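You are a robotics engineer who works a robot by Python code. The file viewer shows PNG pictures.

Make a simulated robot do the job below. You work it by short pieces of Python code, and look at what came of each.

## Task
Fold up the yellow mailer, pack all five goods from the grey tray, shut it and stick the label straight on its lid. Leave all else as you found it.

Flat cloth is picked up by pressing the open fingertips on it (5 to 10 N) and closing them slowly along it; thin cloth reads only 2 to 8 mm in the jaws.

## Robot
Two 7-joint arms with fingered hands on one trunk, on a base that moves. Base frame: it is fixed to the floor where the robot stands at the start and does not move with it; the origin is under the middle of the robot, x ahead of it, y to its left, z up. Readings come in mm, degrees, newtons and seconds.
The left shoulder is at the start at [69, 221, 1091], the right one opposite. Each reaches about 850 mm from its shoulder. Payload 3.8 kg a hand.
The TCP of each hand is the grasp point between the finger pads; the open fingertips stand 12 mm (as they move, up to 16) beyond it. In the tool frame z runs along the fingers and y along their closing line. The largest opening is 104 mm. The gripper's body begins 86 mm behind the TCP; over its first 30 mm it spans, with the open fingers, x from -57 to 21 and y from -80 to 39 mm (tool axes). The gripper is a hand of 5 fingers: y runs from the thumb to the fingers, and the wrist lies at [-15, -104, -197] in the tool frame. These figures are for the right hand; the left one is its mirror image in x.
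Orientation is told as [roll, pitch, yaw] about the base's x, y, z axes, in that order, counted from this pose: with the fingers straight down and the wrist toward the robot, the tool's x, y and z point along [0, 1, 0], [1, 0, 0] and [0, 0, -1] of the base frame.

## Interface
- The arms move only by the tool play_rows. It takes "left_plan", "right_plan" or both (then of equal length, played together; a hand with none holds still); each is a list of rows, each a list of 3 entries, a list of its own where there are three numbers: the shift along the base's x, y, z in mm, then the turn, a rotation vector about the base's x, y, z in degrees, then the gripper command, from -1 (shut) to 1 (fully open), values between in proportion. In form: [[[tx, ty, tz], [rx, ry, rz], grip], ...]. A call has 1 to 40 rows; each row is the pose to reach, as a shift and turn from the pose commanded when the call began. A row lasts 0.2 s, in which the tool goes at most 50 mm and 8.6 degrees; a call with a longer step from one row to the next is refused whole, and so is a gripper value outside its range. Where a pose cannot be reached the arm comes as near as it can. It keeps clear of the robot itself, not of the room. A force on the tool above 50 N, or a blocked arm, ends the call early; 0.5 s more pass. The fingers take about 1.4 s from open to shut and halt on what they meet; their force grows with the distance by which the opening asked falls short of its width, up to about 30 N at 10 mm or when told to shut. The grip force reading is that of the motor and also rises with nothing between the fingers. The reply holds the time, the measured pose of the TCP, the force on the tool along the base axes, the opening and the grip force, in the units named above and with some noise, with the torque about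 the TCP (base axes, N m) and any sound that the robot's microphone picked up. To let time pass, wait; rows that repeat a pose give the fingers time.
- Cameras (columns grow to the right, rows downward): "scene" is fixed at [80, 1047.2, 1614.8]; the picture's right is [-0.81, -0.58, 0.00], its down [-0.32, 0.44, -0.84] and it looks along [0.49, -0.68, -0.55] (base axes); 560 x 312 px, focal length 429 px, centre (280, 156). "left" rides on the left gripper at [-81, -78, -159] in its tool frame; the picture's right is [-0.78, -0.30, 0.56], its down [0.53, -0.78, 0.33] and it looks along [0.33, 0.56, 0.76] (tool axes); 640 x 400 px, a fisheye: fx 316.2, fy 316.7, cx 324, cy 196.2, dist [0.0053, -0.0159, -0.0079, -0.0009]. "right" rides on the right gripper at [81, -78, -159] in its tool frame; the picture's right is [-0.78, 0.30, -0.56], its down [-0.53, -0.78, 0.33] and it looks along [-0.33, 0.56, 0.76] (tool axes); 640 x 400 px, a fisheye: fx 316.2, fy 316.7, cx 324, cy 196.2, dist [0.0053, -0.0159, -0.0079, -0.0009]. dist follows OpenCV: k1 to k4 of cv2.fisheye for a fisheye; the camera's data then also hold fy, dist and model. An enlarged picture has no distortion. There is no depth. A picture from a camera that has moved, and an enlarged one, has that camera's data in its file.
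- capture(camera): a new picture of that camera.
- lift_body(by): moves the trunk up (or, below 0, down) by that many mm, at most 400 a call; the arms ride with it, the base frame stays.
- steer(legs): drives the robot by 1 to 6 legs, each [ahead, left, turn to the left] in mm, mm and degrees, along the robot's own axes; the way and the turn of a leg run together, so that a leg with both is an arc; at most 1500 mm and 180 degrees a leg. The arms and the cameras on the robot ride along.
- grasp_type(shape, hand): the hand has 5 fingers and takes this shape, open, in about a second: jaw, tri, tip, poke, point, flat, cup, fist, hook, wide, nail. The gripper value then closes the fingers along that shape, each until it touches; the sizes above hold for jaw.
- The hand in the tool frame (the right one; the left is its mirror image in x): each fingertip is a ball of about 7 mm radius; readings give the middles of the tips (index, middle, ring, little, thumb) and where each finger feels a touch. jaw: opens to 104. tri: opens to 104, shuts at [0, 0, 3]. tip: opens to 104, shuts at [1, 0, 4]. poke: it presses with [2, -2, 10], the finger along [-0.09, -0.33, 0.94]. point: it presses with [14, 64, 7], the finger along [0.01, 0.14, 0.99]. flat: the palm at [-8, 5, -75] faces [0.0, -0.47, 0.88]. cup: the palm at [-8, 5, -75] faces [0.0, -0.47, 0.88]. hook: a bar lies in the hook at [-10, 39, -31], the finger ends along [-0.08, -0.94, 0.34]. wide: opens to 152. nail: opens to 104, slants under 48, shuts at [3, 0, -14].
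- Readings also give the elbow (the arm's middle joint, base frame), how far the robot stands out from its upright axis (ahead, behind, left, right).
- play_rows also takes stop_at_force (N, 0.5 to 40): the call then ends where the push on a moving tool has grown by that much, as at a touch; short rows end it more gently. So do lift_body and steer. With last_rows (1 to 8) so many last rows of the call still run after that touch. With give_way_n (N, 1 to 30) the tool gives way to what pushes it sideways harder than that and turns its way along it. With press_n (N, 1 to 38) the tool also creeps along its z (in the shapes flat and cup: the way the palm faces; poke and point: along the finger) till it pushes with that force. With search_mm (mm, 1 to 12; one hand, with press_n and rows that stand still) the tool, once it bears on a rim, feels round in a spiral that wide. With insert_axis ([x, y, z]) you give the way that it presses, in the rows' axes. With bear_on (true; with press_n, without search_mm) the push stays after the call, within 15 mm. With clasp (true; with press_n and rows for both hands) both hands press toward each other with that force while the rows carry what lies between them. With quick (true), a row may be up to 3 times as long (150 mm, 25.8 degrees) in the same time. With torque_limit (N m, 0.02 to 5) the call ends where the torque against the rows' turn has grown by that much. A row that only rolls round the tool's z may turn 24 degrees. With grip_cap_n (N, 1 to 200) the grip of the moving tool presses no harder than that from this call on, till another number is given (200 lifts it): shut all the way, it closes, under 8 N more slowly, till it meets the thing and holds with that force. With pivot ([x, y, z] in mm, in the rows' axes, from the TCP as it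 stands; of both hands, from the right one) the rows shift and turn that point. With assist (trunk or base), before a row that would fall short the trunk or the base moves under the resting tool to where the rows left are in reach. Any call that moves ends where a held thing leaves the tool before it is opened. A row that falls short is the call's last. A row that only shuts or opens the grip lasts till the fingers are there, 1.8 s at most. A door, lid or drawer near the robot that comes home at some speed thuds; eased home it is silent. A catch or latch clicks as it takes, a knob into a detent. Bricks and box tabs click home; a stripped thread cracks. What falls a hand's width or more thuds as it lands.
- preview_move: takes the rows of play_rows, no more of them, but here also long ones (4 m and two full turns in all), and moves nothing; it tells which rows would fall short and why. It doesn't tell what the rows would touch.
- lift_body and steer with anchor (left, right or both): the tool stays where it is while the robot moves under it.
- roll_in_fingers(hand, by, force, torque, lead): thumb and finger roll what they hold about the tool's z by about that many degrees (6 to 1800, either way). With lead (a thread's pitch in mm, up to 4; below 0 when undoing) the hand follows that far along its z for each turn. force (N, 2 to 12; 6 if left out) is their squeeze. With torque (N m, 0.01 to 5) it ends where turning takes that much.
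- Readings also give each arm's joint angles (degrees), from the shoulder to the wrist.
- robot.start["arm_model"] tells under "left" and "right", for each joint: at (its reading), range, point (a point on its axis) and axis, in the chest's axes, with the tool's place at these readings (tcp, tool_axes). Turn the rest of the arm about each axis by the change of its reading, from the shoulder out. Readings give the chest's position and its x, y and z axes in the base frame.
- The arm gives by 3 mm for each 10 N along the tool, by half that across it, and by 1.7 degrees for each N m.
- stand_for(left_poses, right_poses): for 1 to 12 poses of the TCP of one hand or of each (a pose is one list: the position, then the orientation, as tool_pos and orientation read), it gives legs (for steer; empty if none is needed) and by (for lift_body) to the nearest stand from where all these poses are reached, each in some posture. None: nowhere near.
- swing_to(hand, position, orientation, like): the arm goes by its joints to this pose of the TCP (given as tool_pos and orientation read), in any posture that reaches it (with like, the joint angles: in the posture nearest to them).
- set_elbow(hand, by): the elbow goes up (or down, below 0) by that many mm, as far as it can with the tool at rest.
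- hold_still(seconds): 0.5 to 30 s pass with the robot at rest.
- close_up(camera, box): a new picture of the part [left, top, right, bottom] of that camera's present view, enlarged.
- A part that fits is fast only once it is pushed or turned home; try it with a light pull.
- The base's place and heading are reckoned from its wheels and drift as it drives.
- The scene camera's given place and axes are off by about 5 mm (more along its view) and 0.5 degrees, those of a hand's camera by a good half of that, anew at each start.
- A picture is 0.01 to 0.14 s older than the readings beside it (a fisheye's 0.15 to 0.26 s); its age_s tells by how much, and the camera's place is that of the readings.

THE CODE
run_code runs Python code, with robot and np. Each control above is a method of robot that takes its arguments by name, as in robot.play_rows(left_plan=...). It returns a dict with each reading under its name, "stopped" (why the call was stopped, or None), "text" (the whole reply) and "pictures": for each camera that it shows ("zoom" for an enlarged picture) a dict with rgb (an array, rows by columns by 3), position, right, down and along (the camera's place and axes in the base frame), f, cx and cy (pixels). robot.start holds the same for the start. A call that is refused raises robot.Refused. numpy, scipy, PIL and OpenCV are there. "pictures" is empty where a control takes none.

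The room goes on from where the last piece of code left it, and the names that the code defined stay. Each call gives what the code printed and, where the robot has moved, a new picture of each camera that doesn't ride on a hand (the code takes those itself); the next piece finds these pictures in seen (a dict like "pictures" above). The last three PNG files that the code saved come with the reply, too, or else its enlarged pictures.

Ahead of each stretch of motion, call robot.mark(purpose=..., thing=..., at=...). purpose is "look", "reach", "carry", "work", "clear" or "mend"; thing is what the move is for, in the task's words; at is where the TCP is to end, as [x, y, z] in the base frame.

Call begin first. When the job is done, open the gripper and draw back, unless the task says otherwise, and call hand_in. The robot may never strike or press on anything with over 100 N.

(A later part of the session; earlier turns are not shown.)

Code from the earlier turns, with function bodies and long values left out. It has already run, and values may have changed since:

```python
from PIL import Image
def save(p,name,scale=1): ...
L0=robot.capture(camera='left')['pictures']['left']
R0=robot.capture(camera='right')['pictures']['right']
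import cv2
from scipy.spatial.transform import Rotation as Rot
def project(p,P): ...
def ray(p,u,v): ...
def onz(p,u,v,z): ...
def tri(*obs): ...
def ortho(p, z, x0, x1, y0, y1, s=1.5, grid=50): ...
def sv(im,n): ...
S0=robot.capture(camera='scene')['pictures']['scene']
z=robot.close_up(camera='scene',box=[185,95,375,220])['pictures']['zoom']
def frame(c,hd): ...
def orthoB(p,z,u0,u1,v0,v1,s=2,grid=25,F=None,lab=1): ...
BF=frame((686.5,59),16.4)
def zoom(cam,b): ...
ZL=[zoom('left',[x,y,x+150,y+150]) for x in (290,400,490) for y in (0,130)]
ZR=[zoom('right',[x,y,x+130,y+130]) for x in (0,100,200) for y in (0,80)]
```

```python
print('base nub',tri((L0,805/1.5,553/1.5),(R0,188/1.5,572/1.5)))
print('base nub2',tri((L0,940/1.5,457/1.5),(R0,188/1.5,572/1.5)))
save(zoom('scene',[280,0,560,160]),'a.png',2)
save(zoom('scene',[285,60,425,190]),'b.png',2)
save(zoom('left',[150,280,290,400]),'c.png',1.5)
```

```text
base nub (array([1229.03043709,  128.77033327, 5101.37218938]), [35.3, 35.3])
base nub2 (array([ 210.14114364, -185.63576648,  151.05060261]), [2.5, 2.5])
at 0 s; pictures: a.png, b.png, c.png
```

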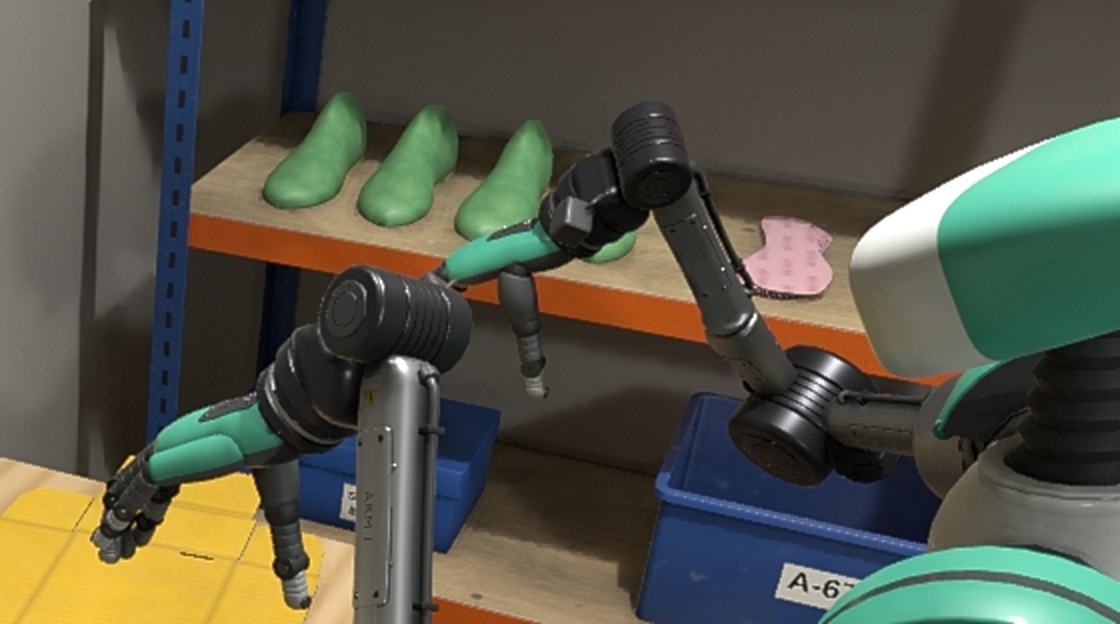

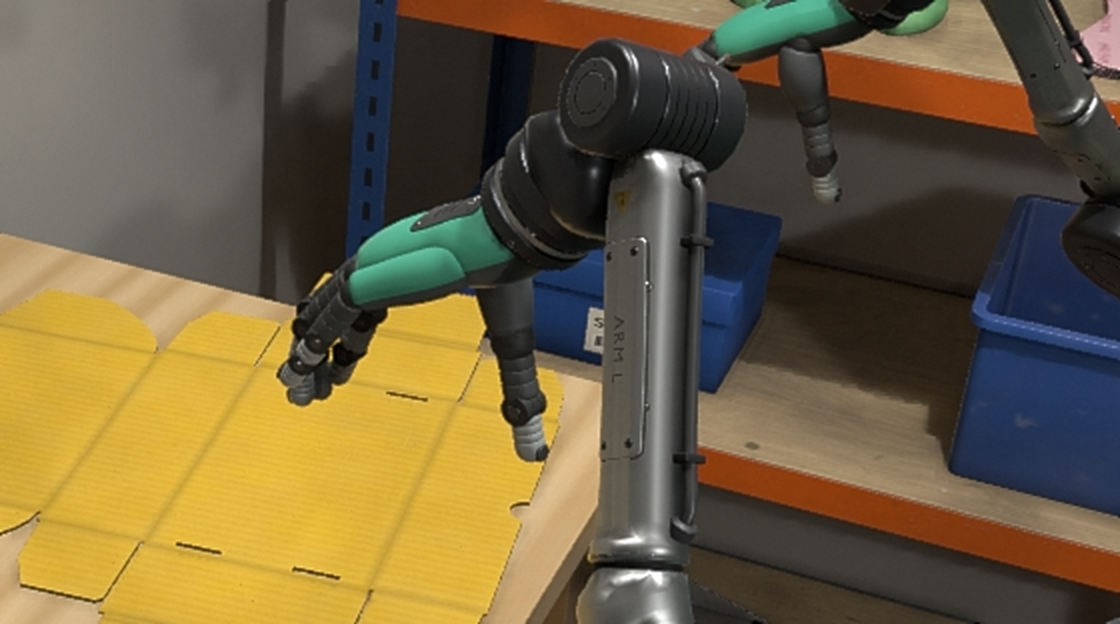

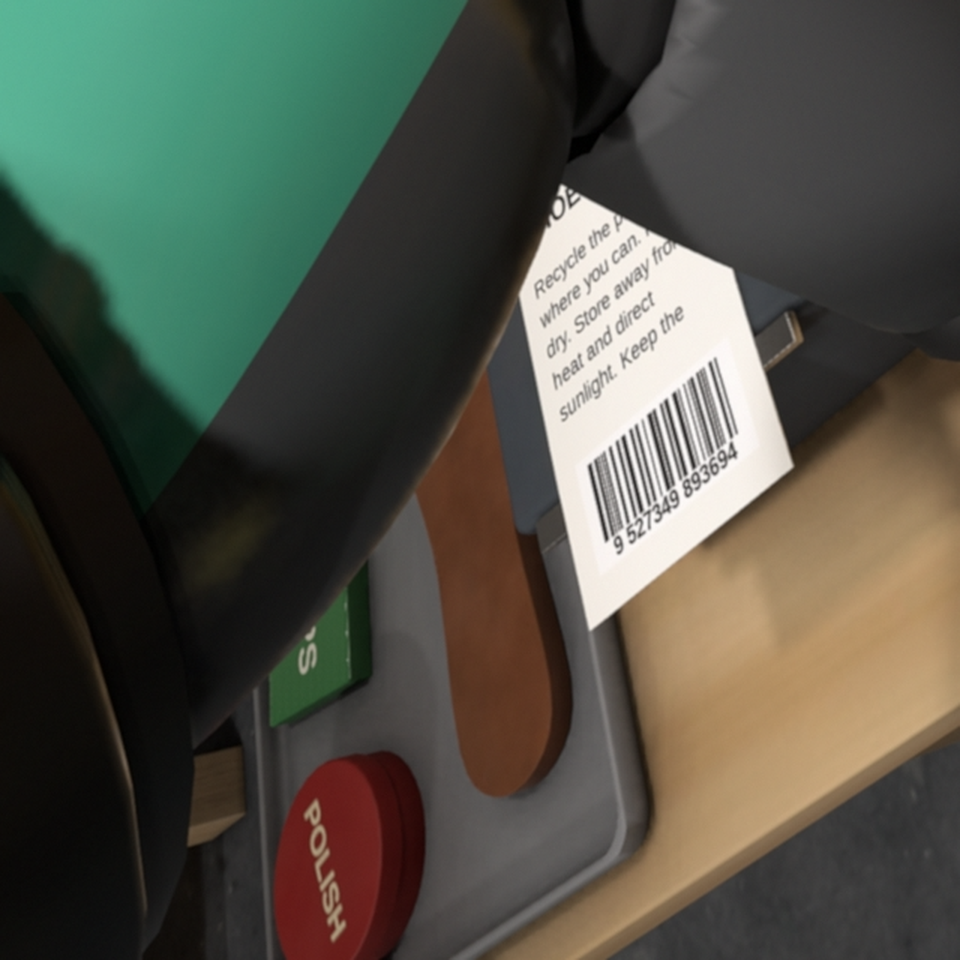

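```python
print('rack corner',tri((R0,745/1.5,218/1.5),(S0,327.5,53)))
for uv in [(330,53),(400,66),(500,87)]: print(onz(S0,*uv,1040))
for uv in [(340,107),(480,165)]: print(onz(S0,*uv,600))
print('printer/label',tri((L0,150+793/960*140-10*0,280+466/960*120),(S0,40+1043/1120*260,200+293/624*112)))
AM=robot.start['arm_model']
R0m=np.array([[0,1,0],[1,0,0],[0,0,-1.]]).T   # columns: tool x,y,z at zero orientation
def o2R(o): return Rot.from_euler('xyz',o,degrees=True).as_matrix()@R0m
def R2o(R): return Rot.from_matrix(R@R0m.T).as_euler('xyz',degrees=True)
def fk(side,q,ch):
    m=AM[side]; T=np.eye(4); pts=[]; axs=[]
    for i in range(7):
        a=np.array(m['axis'][i]);a/=np.linalg.norm(a);p=np.array(m['point'][i])
        pts.append(T[:3,:3]@p+T[:3,3]); axs.append(T[:3,:3]@a)
        Rr=Rot.from_rotvec(a*np.radians(q[i]-m['at'][i])).as_matrix(); E=np.eye(4);E[:3,:3]=Rr;E[:3,3]=p-Rr@p; T=T@E
    P=T[:3,:3]@np.array(m['tcp'])+T[:3,3]; R=T[:3,:3]@np.array(m['tool_axes']).T
    cp,C=ch
    return cp+C@P, C@R, [cp+C@x for x in pts],[C@x for x in axs]
def chest(r): return np.array(r['chest position']),np.array(r['chest axes']).T
CH=chest(robot.start)
P,R,pts,axs=fk('left',robot.start['left_joint angles'],CH); print(P,R2o(R)); print(np.round(pts)); 
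print('in tool',np.round([(R.T@(x-P)) for x in pts]), np.round([R.T@a for a in axs],2))
print(robot.stand_for(right_poses=[[760,-50,870,0,0,16],[860,-60,870,0,0,16]],left_poses=[[686,59,865,0,0,-30]]))
```

```text
rack corner (array([ 977.17758791, -560.4147031 ,  962.78833485]), [2.7, 2.7])
[ 860.16551592 -369.29951307 1040.        ]
[ 587.06785323 -399.13460213 1040.        ]
[ 251.27718958 -414.80026497 1040.        ]
[1003.26003261 -775.29598812  600.        ]
[ 264.51407921 -644.53675642  600.        ]
printer/label (array([504.92233383, 468.84644102, 886.3765566 ]), [15.0, 15.0])
[ 500.02400859  248.69498938 1063.22622199] [ 0.01607471 -0.10054991  0.08460507]
[[  68.  152. 1091.]
 [  68.  221. 1091.]
 [ 121.  284. 1059.]
 [ 263.  423. 1005.]
 [ 322.  383. 1086.]
 [ 395.  264. 1260.]
 [ 428.  264. 1216.]]
in tool [[ -96. -432.  -29.]
 [ -27. -432.  -29.]
 [  35. -379.    4.]
 [ 175. -237.   58.]
 [ 134. -178.  -24.]
 [  15. -104. -197.]
 [  15.  -71. -153.]] [[-1.   -0.   -0.  ]
 [-0.    0.53 -0.85]
 [-0.71 -0.6  -0.37]
 [-0.66  0.41  0.63]
 [ 0.53 -0.33  0.78]
 [-0.81 -0.47  0.36]
 [ 0.   -0.6  -0.8 ]]
{'stopped': None, 'text': 'legs: [[225.0, 0.0, 0.0]]\nby: 0.0', 'legs': [[225.0, 0.0, 0.0]], 'by': 0.0, 'pictures': {}}
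at 0 s; pictures: scene
```

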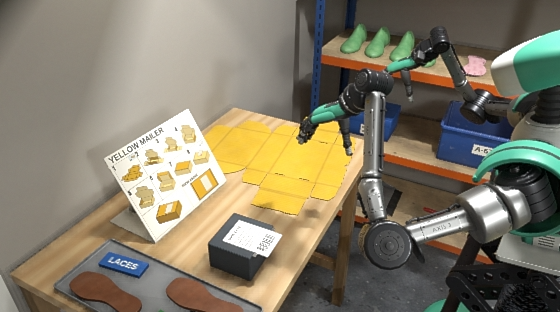

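```python
save(zoom('right',[260,310,330,380]),'a.png',1.2)
save(zoom('right',[315,135,415,235]),'b.png',1.2)
save(zoom('scene',[290,110,380,165]),'c.png',2)
```

```text
at 0 s; pictures: a.png, b.png, c.png
```

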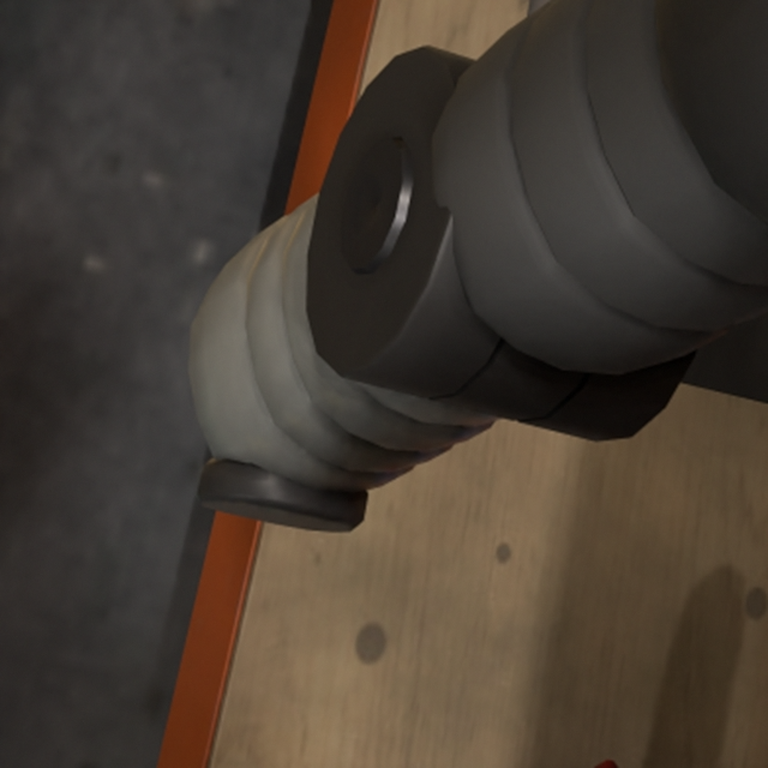

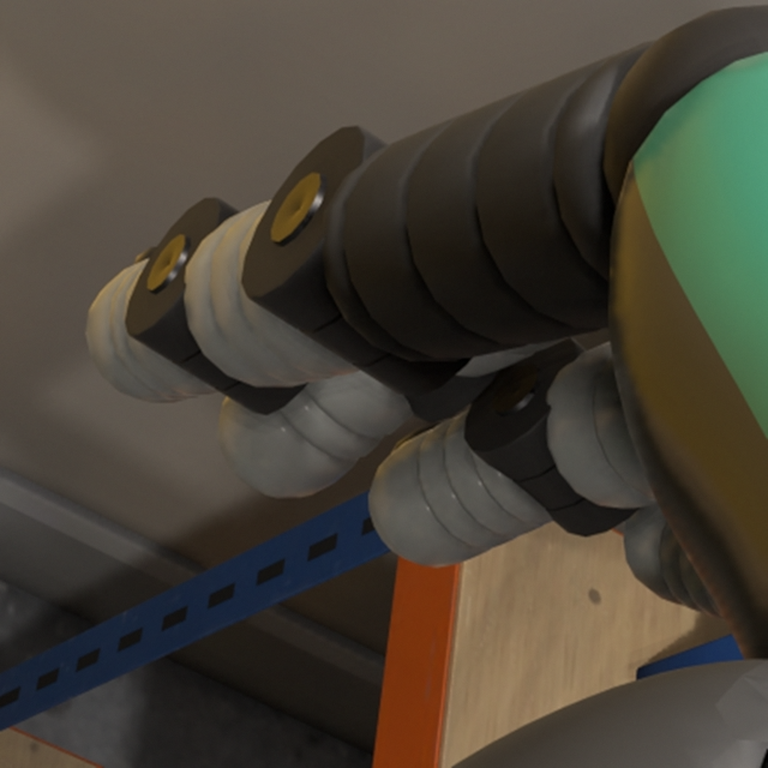

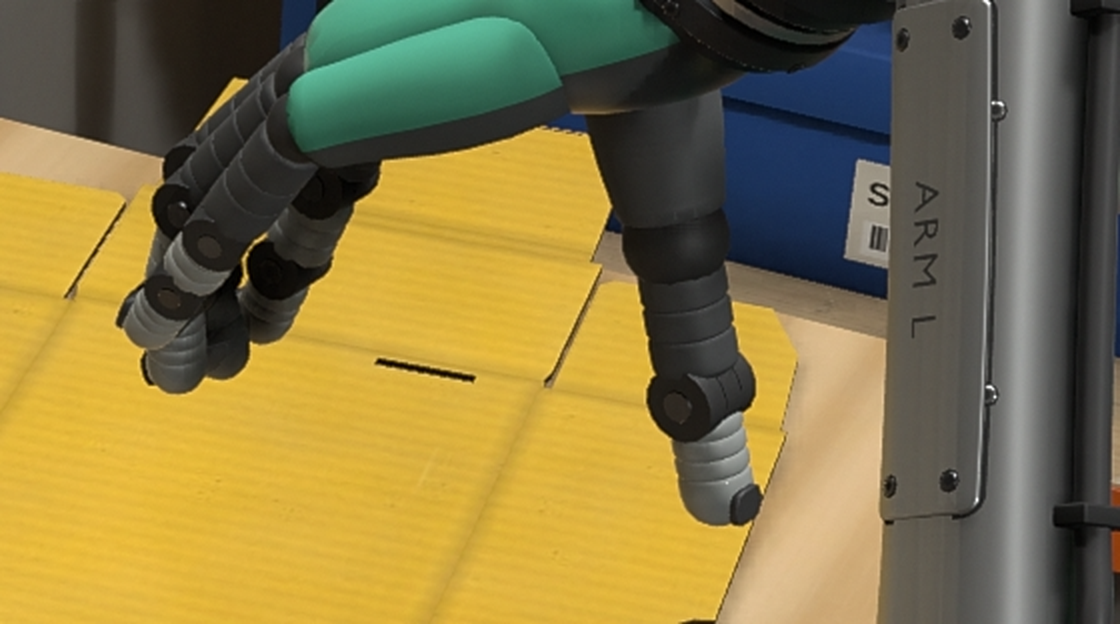

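```python
sv(np.vstack([orthoB(ZR,852.5,-230,-130,-300,300,2.2),orthoB(ZL,852.5,-230,-130,-300,300,2.2),orthoB(ZR,852.5,300,400,-300,300,2.2),orthoB(ZL,852.5,300,400,-300,300,2.2)]),'a.png')
Z=np.array([0,0,1.])
def unit(a): a=np.asarray(a,float); return a/np.linalg.norm(a)
def Rzy(z,y):
    z=unit(z); y=np.asarray(y,float); y=unit(y-z*(y@z)); return np.stack([np.cross(y,z),y,z],1)
def ik(side,P,R,q0,ch,it=60):
    q=np.array(q0,float); lo,hi=np.array(AM[side]['range']).T
    for _ in range(it):
        p,r,pts,axs=fk(side,q,ch)
        e=np.r_[(P-p)/300,Rot.from_matrix(R@r.T).as_rotvec()]
        if np.linalg.norm(e)<5e-4: break
        J=np.array([np.r_[np.cross(a,p-x)/300,a] for a,x in zip(axs,pts)]).T
        act=np.ones(7)
        for _2 in range(2):
            Jw=J*act; dq=np.degrees(Jw.T@np.linalg.solve(Jw@Jw.T+1e-3*np.eye(6),e))
            act=np.where(((q<=lo+1e-6)&(dq<0))|((q>=hi-1e-6)&(dq>0)),0,act)
        dq*=min(1,15/max(1e-9,abs(dq).max())); q=np.clip(q+dq,lo,hi)
    p,r,pts,axs=fk(side,q,ch)
    return q,np.linalg.norm(P-p),np.degrees(np.linalg.norm(Rot.from_matrix(R@r.T).as_rotvec())),pts
def chest_at(x,y,h,dz=0):
    Rr=Rot.from_euler('z',h,degrees=True).as_matrix(); return Rr@CH[0]+np.array([x,y,dz]),Rr@CH[1]
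def iktrack(side,poses,q,ch,P0=None,R0_=None,names=None):
    p,r,_,_=fk(side,q,ch)
    for i,(P,R) in enumerate(poses):
        rv=Rot.from_matrix(R@r.T).as_rotvec(); n=int(max(np.linalg.norm(P-p)/50,np.degrees(np.linalg.norm(rv))/9))+1
        for k in range(1,n+1):
            q,ep,er,pts=ik(side,p+(P-p)*k/n,Rot.from_rotvec(rv*k/n).as_matrix()@r,q,ch)
        p,r=P,R
        print(names[i] if names else i,'q',np.round(q),'err %.0f %.0f'%(ep,er),'elb',np.round(pts[3]),'wr',np.round(pts[5]))
    return q
TH={'right':np.array([0,-59,2.]),'left':np.array([0,-59,2.])}
F1=frame((568.5,-76.7),8.6); c,U,V=F1; ZT=855
def B(u,v,z,F=None):
    c,U,V=F if F is not None else BF
    return c+u*U+v*V+np.array([0,0,ZT+z])
def D(u,v,z,F=None):
    c,U,V=F if F is not None else BF
    return u*U+v*V+z*Z
def thumbpose(p,R): return (p-R@TH['right'],R)
Rf=Rzy(D(.5,.75,-.4,F1),Z); Rb=Rzy(D(0,1,0,F1),D(1,0,-.36,F1)); Re=Rzy(D(0,.9,-.42,F1),D(1,0,0,F1)); Rs=Rzy(D(.75,0,-.66,F1),Z)
poses=[thumbpose(B(-140,-100,-20,F1),Rf),thumbpose(B(-45,-100,55,F1),Rf),thumbpose(B(135,-105,-12,F1),Rb),thumbpose(B(50,-105,58,F1),Rb),thumbpose(B(26,-100,45,F1),Re),thumbpose(B(-55,-180,-30,F1),Rs),thumbpose(B(-30,-70,120,F1),Rs),thumbpose(B(-20,-105,30,F1),Rs)]
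for st in [(150,0,8.5),(110,0,8.5)]:
    print(st); iktrack('right',poses,robot.start['right_joint angles'],chest_at(*st))
    Rl=Rzy(-Z,-V)
    iktrack('left',[(B(10,45,10),Rl),(B(10,45,10,F1),Rl)],robot.start['left_joint angles'],chest_at(*st))
```

```text
(150, 0, 8.5)
0 q [-39.   9.  38. 133. 137. -76. -92.] err 0 0 elb [  55. -305.  894.] wr [ 374. -385.  874.]
1 q [-22.  26.  35. 132. 135. -59. -76.] err 0 0 elb [ 149. -369.  867.] wr [ 468. -370.  949.]
2 q [ 36.  51. -31.  72. 141. -50.  11.] err 0 0 elb [ 384. -410.  924.] wr [ 700. -364.  844.]
3 q [  8.  73. -14. 101. 156. -39.  10.] err 0 0 elb [ 314. -479.  996.] wr [ 616. -377.  914.]
4 q [-20.  82.  15. 113. 149. -29.  -6.] err 0 0 elb [ 301. -495. 1048.] wr [ 592. -363.  971.]
5 q [-48.  19.  29. 144.  70.  -2. -35.] err 17 2 elb [  48. -350.  933.] wr [ 374. -318.  903.]
6 q [ 27. -23.  15. 144.   9. -79. -28.] err 116 7 elb [333. -88. 837.] wr [ 501. -212. 1092.]
7 q [-14. -23.  21. 144.  54. -41. -56.] err 60 6 elb [ 142. -119.  833.] wr [ 432. -246.  924.]
0 q [ 65.  20. -39.  85.  75. -90. -45.] err 0 0 elb [408. 345. 939.] wr [ 683.  211. 1062.]
1 q [ 58.  13. -50. 107.  64. -87. -20.] err 0 0 elb [398. 306. 904.] wr [ 571.   75. 1062.]
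(110, 0, 8.5)
0 q [-25.   5.  38. 129. 128. -80. -83.] err 0 0 elb [  63. -277.  846.] wr [ 374. -385.  874.]
1 q [ -7.  20.  32. 126. 123. -66. -67.] err 0 0 elb [ 164. -330.  828.] wr [ 468. -370.  949.]
2 q [ 41.  37. -16.  58. 119. -61.  17.] err 0 0 elb [ 375. -354.  897.] wr [ 700. -364.  844.]
3 q [ 18.  52.  -5.  92. 125. -52.  30.] err 0 0 elb [ 291. -428.  914.] wr [ 616. -377.  914.]
4 q [ 12.  59.   1. 104. 114. -47.  16.] err 0 0 elb [ 277. -453.  942.] wr [ 592. -363.  971.]
5 q [-39.  22.  27. 144.  19. -12.  16.] err 1 0 elb [  42. -357.  902.] wr [ 367. -305.  921.]
6 q [ 22. -23.  11. 144.   6. -71. -27.] err 81 4 elb [271. -89. 830.] wr [ 460. -197. 1078.]
7 q [ -5. -23.  19. 144.  37. -47. -45.] err 36 2 elb [ 145. -112.  822.] wr [ 419. -236.  956.]
0 q [ 70.  15. -40.  71.  75. -89. -51.] err 0 0 elb [390. 323. 960.] wr [ 683.  211. 1062.]
1 q [ 62.  11. -49.  98.  66. -86. -25.] err 0 0 elb [372. 294. 918.] wr [ 571.   75. 1062.]
at 0 s; pictures: a.png
```

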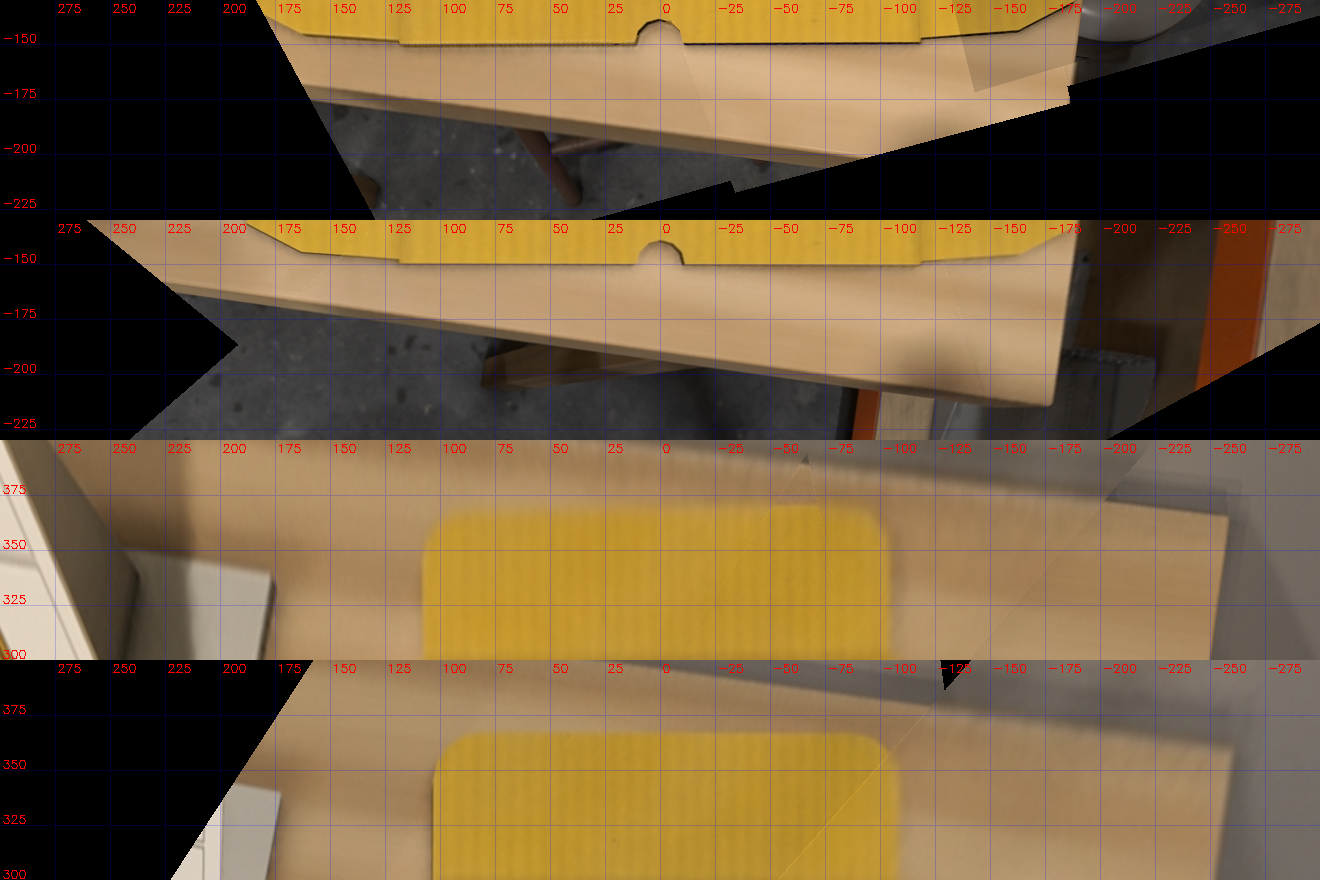

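```python
ST=dict(robot.start); GR={'left':1.0,'right':1.0}; LOG=[]
def upd(r,show=True,sides=('left','right')):
    for k,v in r.items():
        if k!='pictures': ST[k]=v
    LOG.append(r.get('text'))
    if show:
        extra=[l for l in r['text'].split('\n') if not any(l.startswith(k) for k in ('left_','right_','time_s','trunk travel','robot x','stands out','chest '))]
        print('t',r.get('time_s'),'stopped:',r['stopped'],'|',' / '.join(extra))
        for s in sides:
            print(' ',s[0].upper(),r[s+'_tool_pos'],r[s+'_orientation'],'F',r[s+'_wrist_force'],'w',r[s+'_width'],'g',r[s+'_grasp_force'],'elb',np.round(r[s+'_elbow']),'q',np.round(r[s+'_joint angles']).astype(int).tolist())
            for k in r:
                if k.startswith(s+'_') and ('touch' in k or 'mean' in k): print('    ',k,r[k])
    return r
def pose(s): return np.array(ST[s+'_tool_pos'],float),o2R(ST[s+'_orientation'])
def tips(s):
    P,R=pose(s); return P+np.array(ST[s+'_fingertips'])@R.T
def toB(P,F=None):
    c,U,V=F if F is not None else BF; d=np.asarray(P,float)-c
    return np.round(np.stack([d@U,d@V,d[...,2]-ZT],-1),1)
def dense(start,wps,blend):
    # start,wps: (P,R,grip); corners are rounded
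    K=[start]+list(wps); out=[]
    def lerp(a,b,t): return (a[0]+(b[0]-a[0])*t, Rot.from_rotvec(Rot.from_matrix(b[1]@a[1].T).as_rotvec()*t).as_matrix()@a[1], a[2]+(b[2]-a[2])*t)
    cur=K[0]
    for i in range(1,len(K)):
        a,b=K[i-1],K[i]
        if i<len(K)-1 and blend>0:
            f1=min(.45,blend/max(1e-6,np.linalg.norm(b[0]-a[0]))); f2=min(.45,blend/max(1e-6,np.linalg.norm(K[i+1][0]-b[0])))
            e=lerp(a,b,1-f1); n=lerp(b,K[i+1],f2)
            out+=[lerp(cur,e,t) for t in np.linspace(0,1,12)]
            out+=[lerp(lerp(e,b,t),lerp(b,n,t),t) for t in np.linspace(0,1,8)]; cur=n
        else:
            out+=[lerp(cur,b,t) for t in np.linspace(0,1,12)]; cur=b
    return out,lerp
def mkrows(s,wps,step=38,ang=7.,blend=25,n=None,start=None,ease=True):
    P0,R0_=pose(s) if start is None else start
    g=GR[s]; W=[]; R=R0_
    for w in wps:
        R=w[1] if len(w)>1 and w[1] is not None else R
        g=w[2] if len(w)>2 and w[2] is not None else g
        W.append((np.asarray(w[0],float),R,g))
    d,lerp=dense((P0,R0_,GR[s]),W,blend)
    T=[0]
    for a,b in zip(d,d[1:]):
        T.append(T[-1]+1e-9+max(np.linalg.norm(b[0]-a[0])/step,np.degrees(Rot.from_matrix(b[1]@a[1].T).magnitude())/ang,abs(b[2]-a[2])/.3))
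    T=np.array(T); N=int(np.ceil(T[-1]))+(1 if ease and T[-1]>2 else 0); N=max(N,1)
    if n: N=max(N,n)
    w=np.ones(N)
    if ease and N>3: w[0]=w[-1]=.5
    ts=np.cumsum(w)/w.sum()*T[-1]; rows=[]
    for t in ts:
        i=min(max(np.searchsorted(T,t),1),len(T)-1); x=lerp(d[i-1],d[i],(t-T[i-1])/(T[i]-T[i-1]))
        rows.append([np.round(x[0]-P0,2).tolist(),np.round(Rot.from_matrix(x[1]@R0_.T).as_rotvec(degrees=True),2).tolist(),round(float(np.clip(x[2],-1,1)),3)])
    return rows
def plans(left=None,right=None,hold=0,**o):
    pl={}
    for s,w in (('left',left),('right',right)):
        if w is not None: pl[s]=mkrows(s,w,**o)
    N=max(len(v) for v in pl.values()); o['n']=N
    for s,w in (('left',left),('right',right)):
        if w is not None:
            pl[s]=mkrows(s,w,**o); pl[s]+=[pl[s][-1]]*hold
    return {s+'_plan':v for s,v in pl.items()}
def play(pl,show=True,**kw):
    r=robot.play_rows(**pl,**kw)
    for s in ('left','right'):
        if s+'_plan' in pl: GR[s]=pl[s+'_plan'][-1][2]
    return upd(r,show)
def pv(pl):
    print('rows',len(list(pl.values())[0]),robot.preview_move(**pl)['text'])
def gw(w): return float(np.clip(w/52-1,-1,1))
def cam(c): return robot.capture(camera=c)['pictures'][c]
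robot.mark(purpose='reach',thing='yellow mailer',at=[568,319,1063])
r=upd(robot.steer(legs=[[108,0,8.6]]))
print(r['text'])
```

```text
t 2.0 stopped: None | 
  L [566.7, 328.9, 1061.2] [-0.1, 0.1, 8.7] F [0.6, -0.9, -0.6] w 103.8 g 0.1 elb [ 306.  466. 1004.] q [70, 46, -19, 118, 56, -115, 36]
  R [646.0, -110.8, 1027.7] [0.0, 0.1, 8.7] F [-0.8, 0.6, 0.0] w 103.5 g 0.0 elb [ 444. -334.  979.] q [67, 38, -23, 120, 47, -115, 39]
time_s: 2.0
left_tool_pos: [566.7, 328.9, 1061.2]
left_orientation: [-0.1, 0.1, 8.7]
left_wrist_force: [0.6, -0.9, -0.6]
left_wrist_torque: [-0.01, -0.01, 0.01]
left_width: 103.8
left_grasp_force: 0.1
left_shape: jaw
left_fingertips: [[-6.0, 58.2, 4.0], [12.0, 59.3, 4.0], [27.7, 59.8, 0.3], [43.2, 56.8, -18.1], [0.0, -59.1, 2.0]]
left_joint angles: [70.2, 45.6, -18.7, 118.2, 55.6, -115.1, 36.2]
left_elbow: [306.1, 465.9, 1004.2]
right_tool_pos: [646.0, -110.8, 1027.7]
right_orientation: [0.0, 0.1, 8.7]
right_wrist_force: [-0.8, 0.6, 0.0]
right_wrist_torque: [-0.02, 0.04, -0.01]
right_width: 103.5
right_grasp_force: 0.0
right_shape: jaw
right_fingertips: [[6.1, 57.8, 2.8], [-11.8, 59.0, 3.3], [-28.2, 59.1, 0.4], [-43.1, 56.9, -18.8], [0.4, -58.4, 1.8]]
right_joint angles: [67.2, 37.7, -23.1, 119.5, 46.6, -115.1, 39.1]
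right_elbow: [444.4, -334.2, 979.1]
trunk travel left (down, up): [-175.0, 281.0]
robot x, y, heading: [108.3, 7.4, 8.8]
stands out: [589.0, 378.0, 503.0, 468.0]
chest position: [138.8, 13.5, 1099.6]
chest axes: [[0.9672, 0.1474, -0.2069], [-0.1507, 0.9886, -0.0001], [0.2046, 0.0313, 0.9784]]
at 2 s; pictures: scene
```

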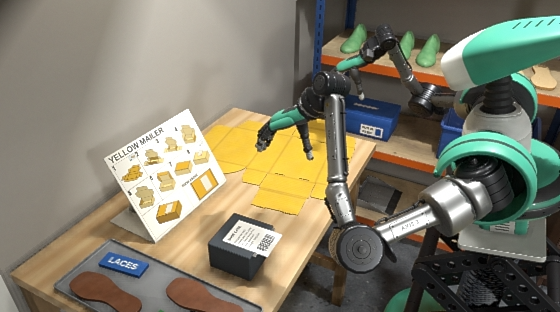

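```python
L1=cam('left');R1=cam('right')
save(L1,'c.png',1.5)
def cover(c,z,u0,u1,v0,v1,size=140,F=None):
    p=cam(c); pts=[B(u,v,z,F) for u in np.linspace(u0,u1,14) for v in np.linspace(v0,v1,14)]
    uv=project(p,pts); h,w=p['rgb'].shape[:2]
    uv=uv[(uv[:,0]>0)&(uv[:,0]<w)&(uv[:,1]>0)&(uv[:,1]<h)]
    out=[p]; st=size*.8
    cells={(int(a//st),int(b//st)) for a,b in uv}
    for i,j in sorted(cells):
        x=min(max(i*st-size*.1,0),w-size); y=min(max(j*st-size*.1,0),h-size)
        out.append(zoom(c,[x,y,x+size,y+size]))
    return out
ZL1=cover('left',0,-220,300,-280,280); ZR1=cover('right',0,-220,300,-280,280)
sv(orthoB(ZL1,855,-230,380,-300,300,2),'a.png'); sv(orthoB(ZR1,855,-230,380,-300,300,2),'b.png')
```

```text
at 2 s; pictures: c.png, a.png, b.png
```

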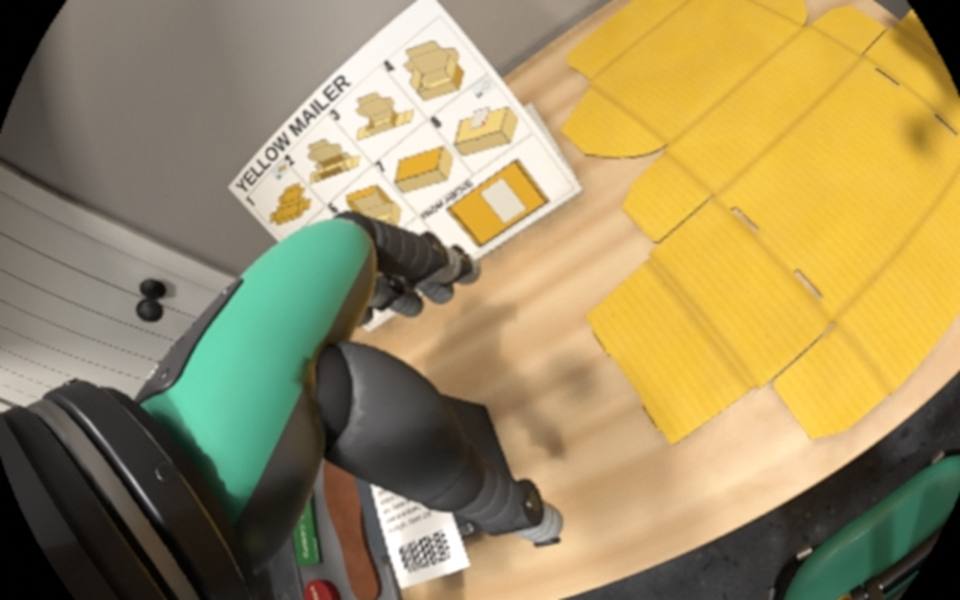

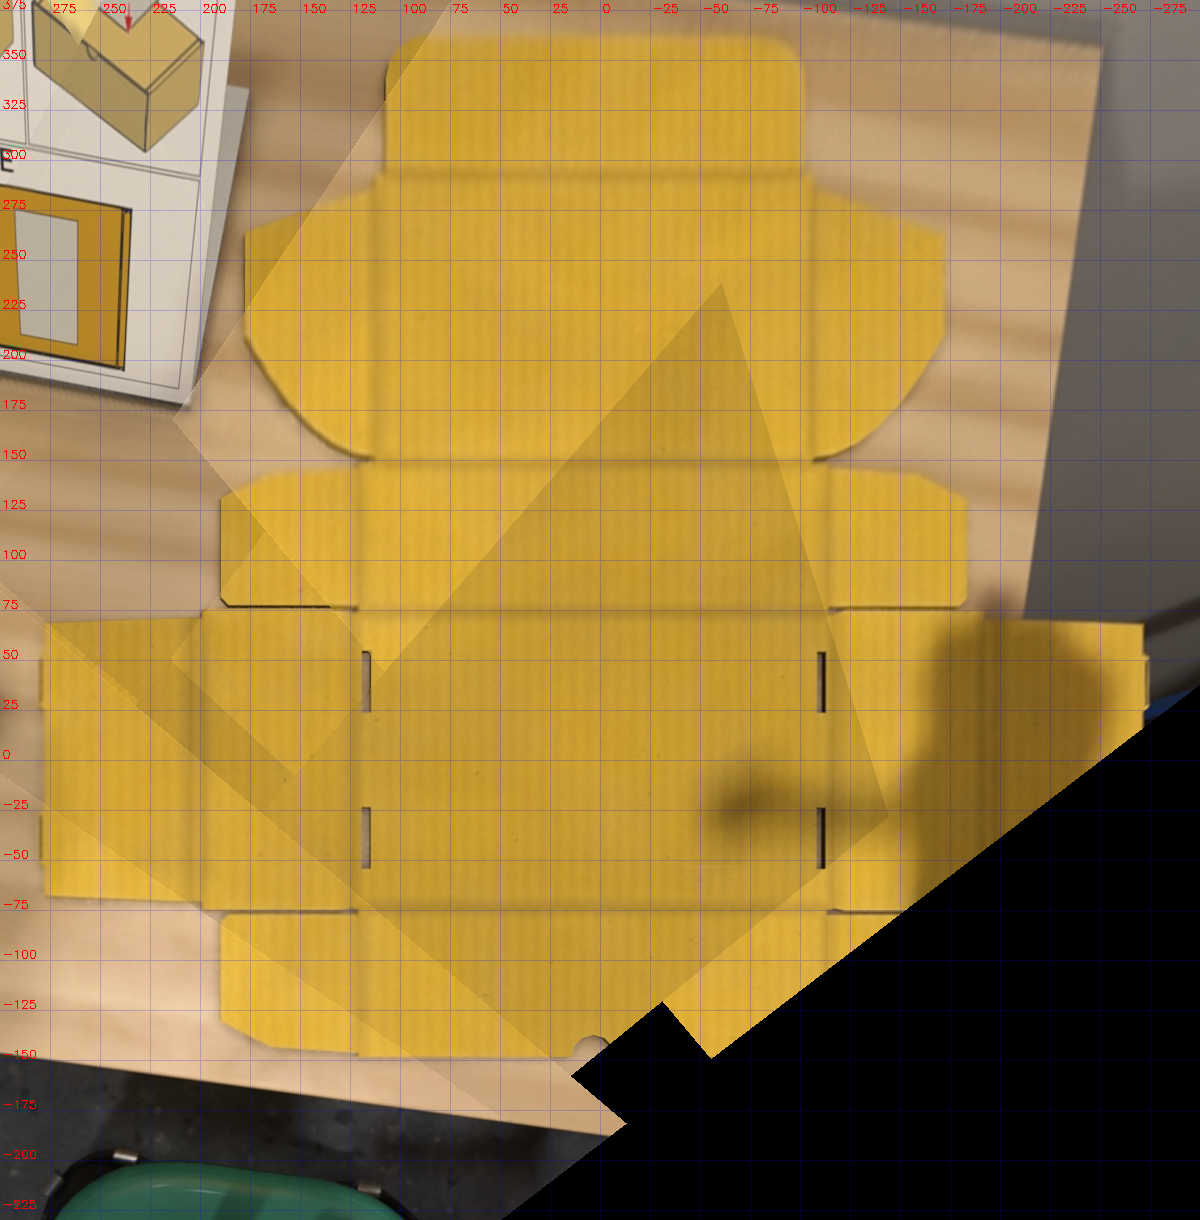

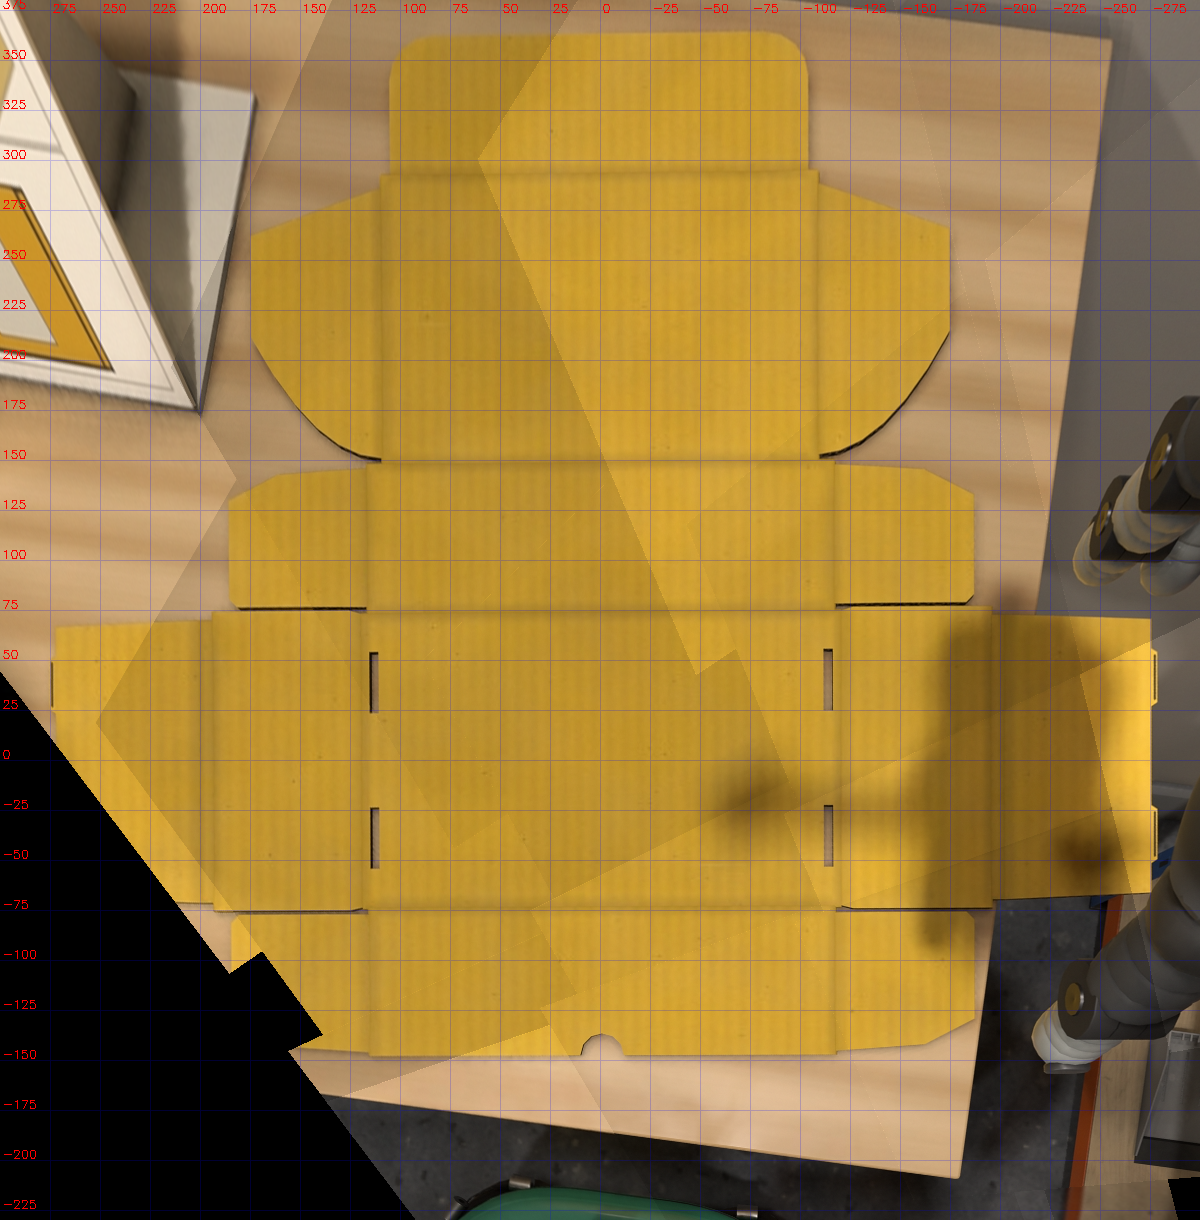

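```python
c0=B(0.3,1.5,0); BF=frame(c0,16.55)
TC=onz(ZR1[0],*project(ZR1[0],frame((686.5,59),16.4)[0]-209*frame((686.5,59),16.4)[1]-179*frame((686.5,59),16.4)[2]+855*Z)[0],852); print(TC)
TF=frame(TC,8.7)
F1=frame(TF[0]+75*TF[1]+90*TF[2],8.7); print(F1[0])
Rl=Rzy(-Z,-BF[2])
Rf=Rzy(D(.5,.75,-.4,F1),Z)
Pw=thumbpose(B(-175,-130,0,F1),Rf)[0]
pl=plans(left=[(B(-15,90,120),Rot.from_euler('z',12,degrees=True).as_matrix()@Rl,gw(80)),(B(-8,50,28),Rl,gw(76))],
         right=[(B(-130,-190,150,F1),Rzy(D(.35,.5,-.8,F1),D(.6,.75,.3,F1))),(Pw,Rf)],blend=50)
pv(pl)
iktrack('right',[(B(-130,-190,150,F1),Rzy(D(.35,.5,-.8,F1),D(.6,.75,.3,F1))),(Pw,Rf)],ST['right_joint angles'],chest(ST))
```

```text
[ 536.38644872 -172.85467053  852.        ]
[596.91001641 -72.5456592    0.        ]
rows 14 every row is in reach
left fingertips at the last pose, as now bent (base frame): [[674.0, 49.0, 881.0], [691.0, 53.0, 880.0], [707.0, 57.0, 884.0], [721.0, 64.0, 903.0], [647.0, 163.0, 882.0]]
right fingertips at the last pose, as now bent (base frame): [[457.0, -183.0, 962.0], [473.0, -188.0, 963.0], [487.0, -199.0, 964.0], [493.0, -222.0, 970.0], [442.0, -229.0, 855.0]]
0 q [  13.   26.   59.  126.  108. -106.  -32.] err 0 0 elb [ 251. -344.  839.] wr [ 414. -466. 1098.]
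1 q [   3.  -12.   60.  126.  115. -109.  -62.] err 0 0 elb [ 177. -168.  802.] wr [ 373. -416.  894.]
at 2 s; pictures: scene
```

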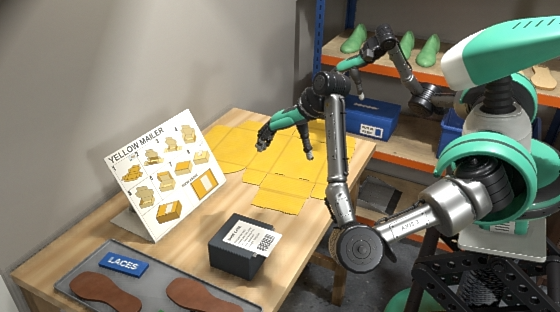

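```python
robot.mark(purpose='reach',thing='yellow mailer',at=B(-8,50,28).tolist())
r=play(pl); print(ST['left_fingertips']); print(toB(tips('left')))
save(cam('left'),'a.png',1.5); save(cam('right'),'b.png',1.5)
```

```text
t 5.2 stopped: None | left joints allow a turn about the tool's z of: [70.0, -200.0] / right joints allow a turn about the tool's z of: [50.0, -130.0]
  L [663.1, 105.3, 884.8] [0.3, 0.0, -73.5] F [-0.6, 0.2, 0.3] w 77.3 g 0.1 elb [379. 356. 963.] q [70, 21, -45, 83, 76, -85, -36]
  R [451.6, -208.9, 909.4] [-0.2, -66.2, 65.1] F [0.3, 0.3, 0.4] w 103.7 g 0.1 elb [ 102. -242.  821.] q [-15, 0, 50, 126, 126, -92, -72]
[[-6.2, 44.4, 3.8], [10.9, 46.0, 4.1], [27.0, 46.0, -0.3], [42.1, 47.1, -14.6], [-0.3, -45.9, 3.1]]
[[-15.8   5.2  26. ]
 [  1.3   3.5  25.8]
 [ 17.4   3.5  30.2]
 [ 32.4   2.4  44.6]
 [ -9.8  95.4  26.7]]
at 5 s; pictures: scene, a.png, b.png
```

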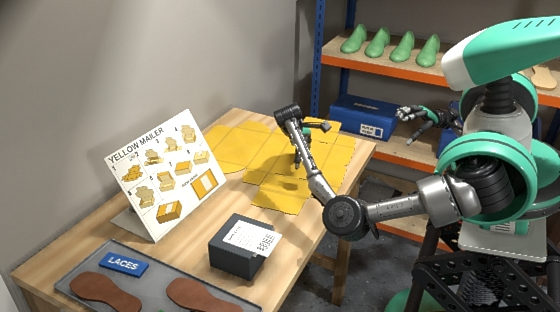

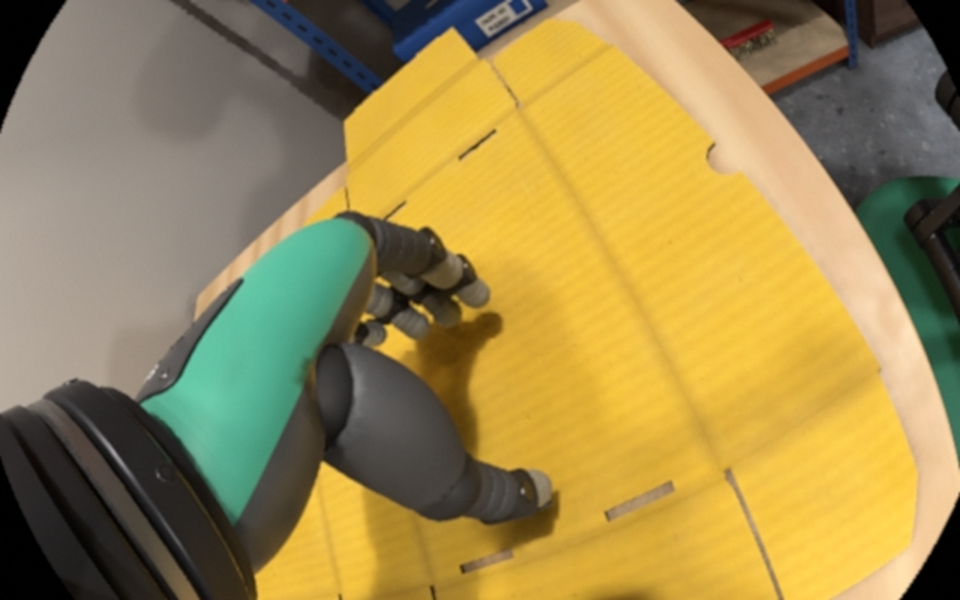

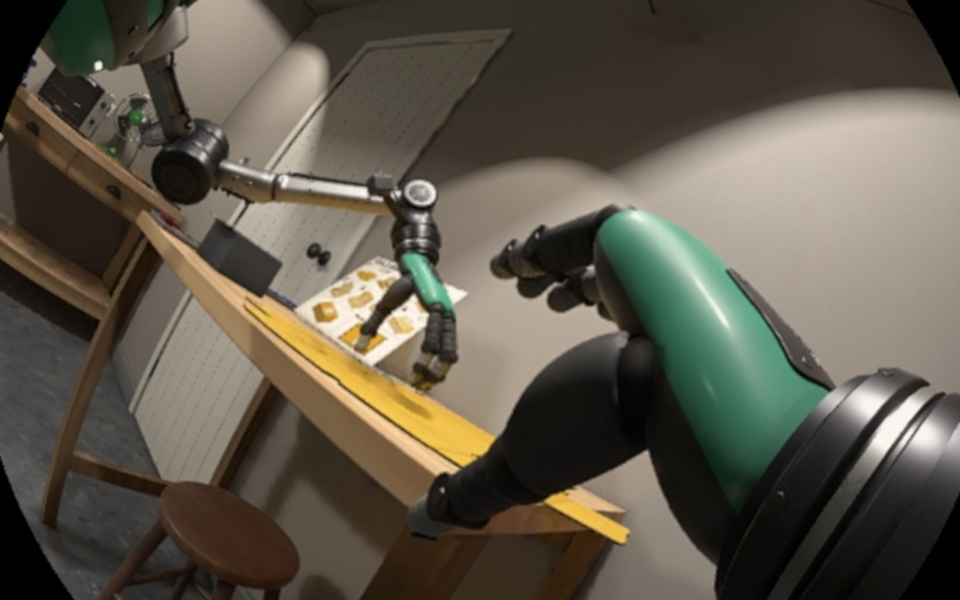

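```python
robot.mark(purpose='reach',thing='yellow mailer',at=B(-8,50,9).tolist())
r=play({'left_plan':[[[0,0,-z],[0,0,0],GR['left']] for z in (5,10,14,17,19,21,23,25)]},stop_at_force=4)
print(r['text']); print(toB(tips('left')))
```

```text
t 7.4 stopped: stopped in row 8 (left hand): the force on the tool changed by as much as was asked; the commanded pose now lies on the row's line, as far along as the tool got | left joints allow a turn about the tool's z of: [70.0, -200.0] / stopped in row 8 (left hand): the force on the tool changed by as much as was asked; the commanded pose now lies on the row's line, as far along as the tool got
  L [663.9, 105.2, 864.7] [0.3, -0.2, -73.5] F [-0.2, -0.2, 1.5] w 77.2 g 0.0 elb [370. 354. 955.] q [68, 21, -45, 82, 75, -83, -38]
     left_touch [None, [7.3, 45.5, 11.4], None, None, None]
  R [451.9, -208.9, 909.1] [0.0, -66.0, 65.1] F [-0.6, 1.3, 0.2] w 103.7 g 0.0 elb [ 102. -242.  821.] q [-15, 0, 50, 126, 126, -92, -71]
time_s: 7.4
left_tool_pos: [663.9, 105.2, 864.7]
left_orientation: [0.3, -0.2, -73.5]
left_wrist_force: [-0.2, -0.2, 1.5]
left_wrist_torque: [-0.07, 0.01, -0.01]
left_width: 77.2
left_grasp_force: 0.0
left_shape: jaw
left_fingertips: [[-6.2, 44.4, 3.8], [10.6, 45.1, 4.1], [27.0, 46.0, -0.3], [42.1, 47.1, -14.6], [-0.3, -45.9, 3.1]]
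left_touch: [-, [7.3, 45.5, 11.4], -, -, -]
left_joint angles: [68.4, 20.9, -45.0, 82.5, 75.3, -83.0, -37.9]
left_elbow: [370.5, 354.2, 955.2]
right_tool_pos: [451.9, -208.9, 909.1]
right_orientation: [0.0, -66.0, 65.1]
right_wrist_force: [-0.6, 1.3, 0.2]
right_wrist_torque: [-0.01, 0.01, 0.03]
right_width: 103.7
right_grasp_force: 0.0
right_shape: jaw
right_fingertips: [[6.1, 57.8, 2.8], [-11.8, 59.0, 3.3], [-28.2, 59.1, 0.4], [-43.1, 56.9, -18.8], [0.4, -58.4, 1.8]]
right_joint angles: [-14.6, 0.5, 49.7, 126.5, 125.5, -91.6, -71.4]
right_elbow: [101.9, -242.4, 820.7]
left joints allow a turn about the tool's z of: [70.0, -200.0]
trunk travel left (down, up): [-175.0, 281.0]
robot x, y, heading: [108.0, 7.4, 8.8]
stands out: [628.0, 378.0, 385.0, 510.0]
chest position: [136.1, 12.2, 1098.8]
chest axes: [[0.9674, 0.1473, -0.2058], [-0.1505, 0.9886, 0.0001], [0.2034, 0.0309, 0.9786]]
stopped in row 8 (left hand): the force on the tool changed by as much as was asked; the commanded pose now lies on the row's line, as far along as the tool got
[[-15.    4.8   6. ]
 [  1.8   4.1   5.8]
 [ 18.2   3.2  10.3]
 [ 33.2   2.1  24.7]
 [ -9.1  95.1   6.4]]
at 7 s; pictures: scene
```

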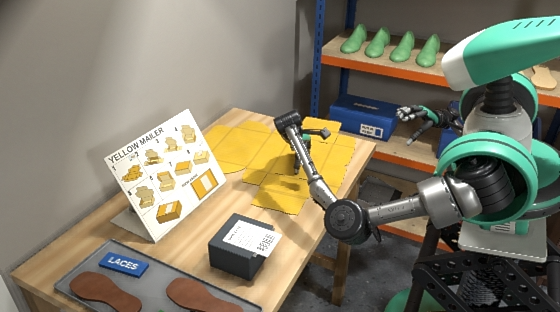

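```python
ZT=853.5
P,R=pose('left'); b=toB(P)
Pn=B(b[0],b[1],0,F1); Pn[2]=P[2]
Rn=Rot.from_euler('z',8.7-16.55,degrees=True).as_matrix()@R
rows=mkrows('left',[(Pn,Rn)],step=14)
z0=[[0,0,0],[0,0,0],GR['left']]
robot.mark(purpose='carry',thing='yellow mailer',at=Pn.tolist())
r=play({'left_plan':[z0]*3+rows},press_n=8,bear_on=True)
print(toB(tips('left'),F1))
ZL=cover('left',0,-160,150,-280,280,F=F1)
sv(orthoB(ZL,ZT,-200,200,-300,300,2,F=F1),'a.png'); save(cam('right'),'b.png',1.5)
```

```text
t 11.1 stopped: None | left joints allow a turn about the tool's z of: [110.0, -100.0]
  L [580.9, -22.9, 864.6] [0.3, -0.5, -81.0] F [1.6, 1.8, 6.8] w 72.1 g 1.0 elb [378. 311. 935.] q [66, 12, -53, 95, 69, -82, -25]
     left_touch [[-9.9, 44.8, 10.7], [6.7, 43.6, 12.0], None, None, [-4.2, -50.1, 11.0]]
  R [451.8, -208.4, 909.3] [-0.1, -66.0, 65.1] F [-0.9, -0.1, 0.0] w 103.7 g 0.0 elb [ 102. -242.  821.] q [-15, 0, 50, 126, 125, -92, -71]
[[-14.    9.    8.1]
 [  2.5   8.    8.3]
 [ 18.9   5.6  11.9]
 [ 34.    4.7  26.3]
 [ -7.5  96.2   7.7]]
at 11 s; pictures: scene, a.png, b.png
```

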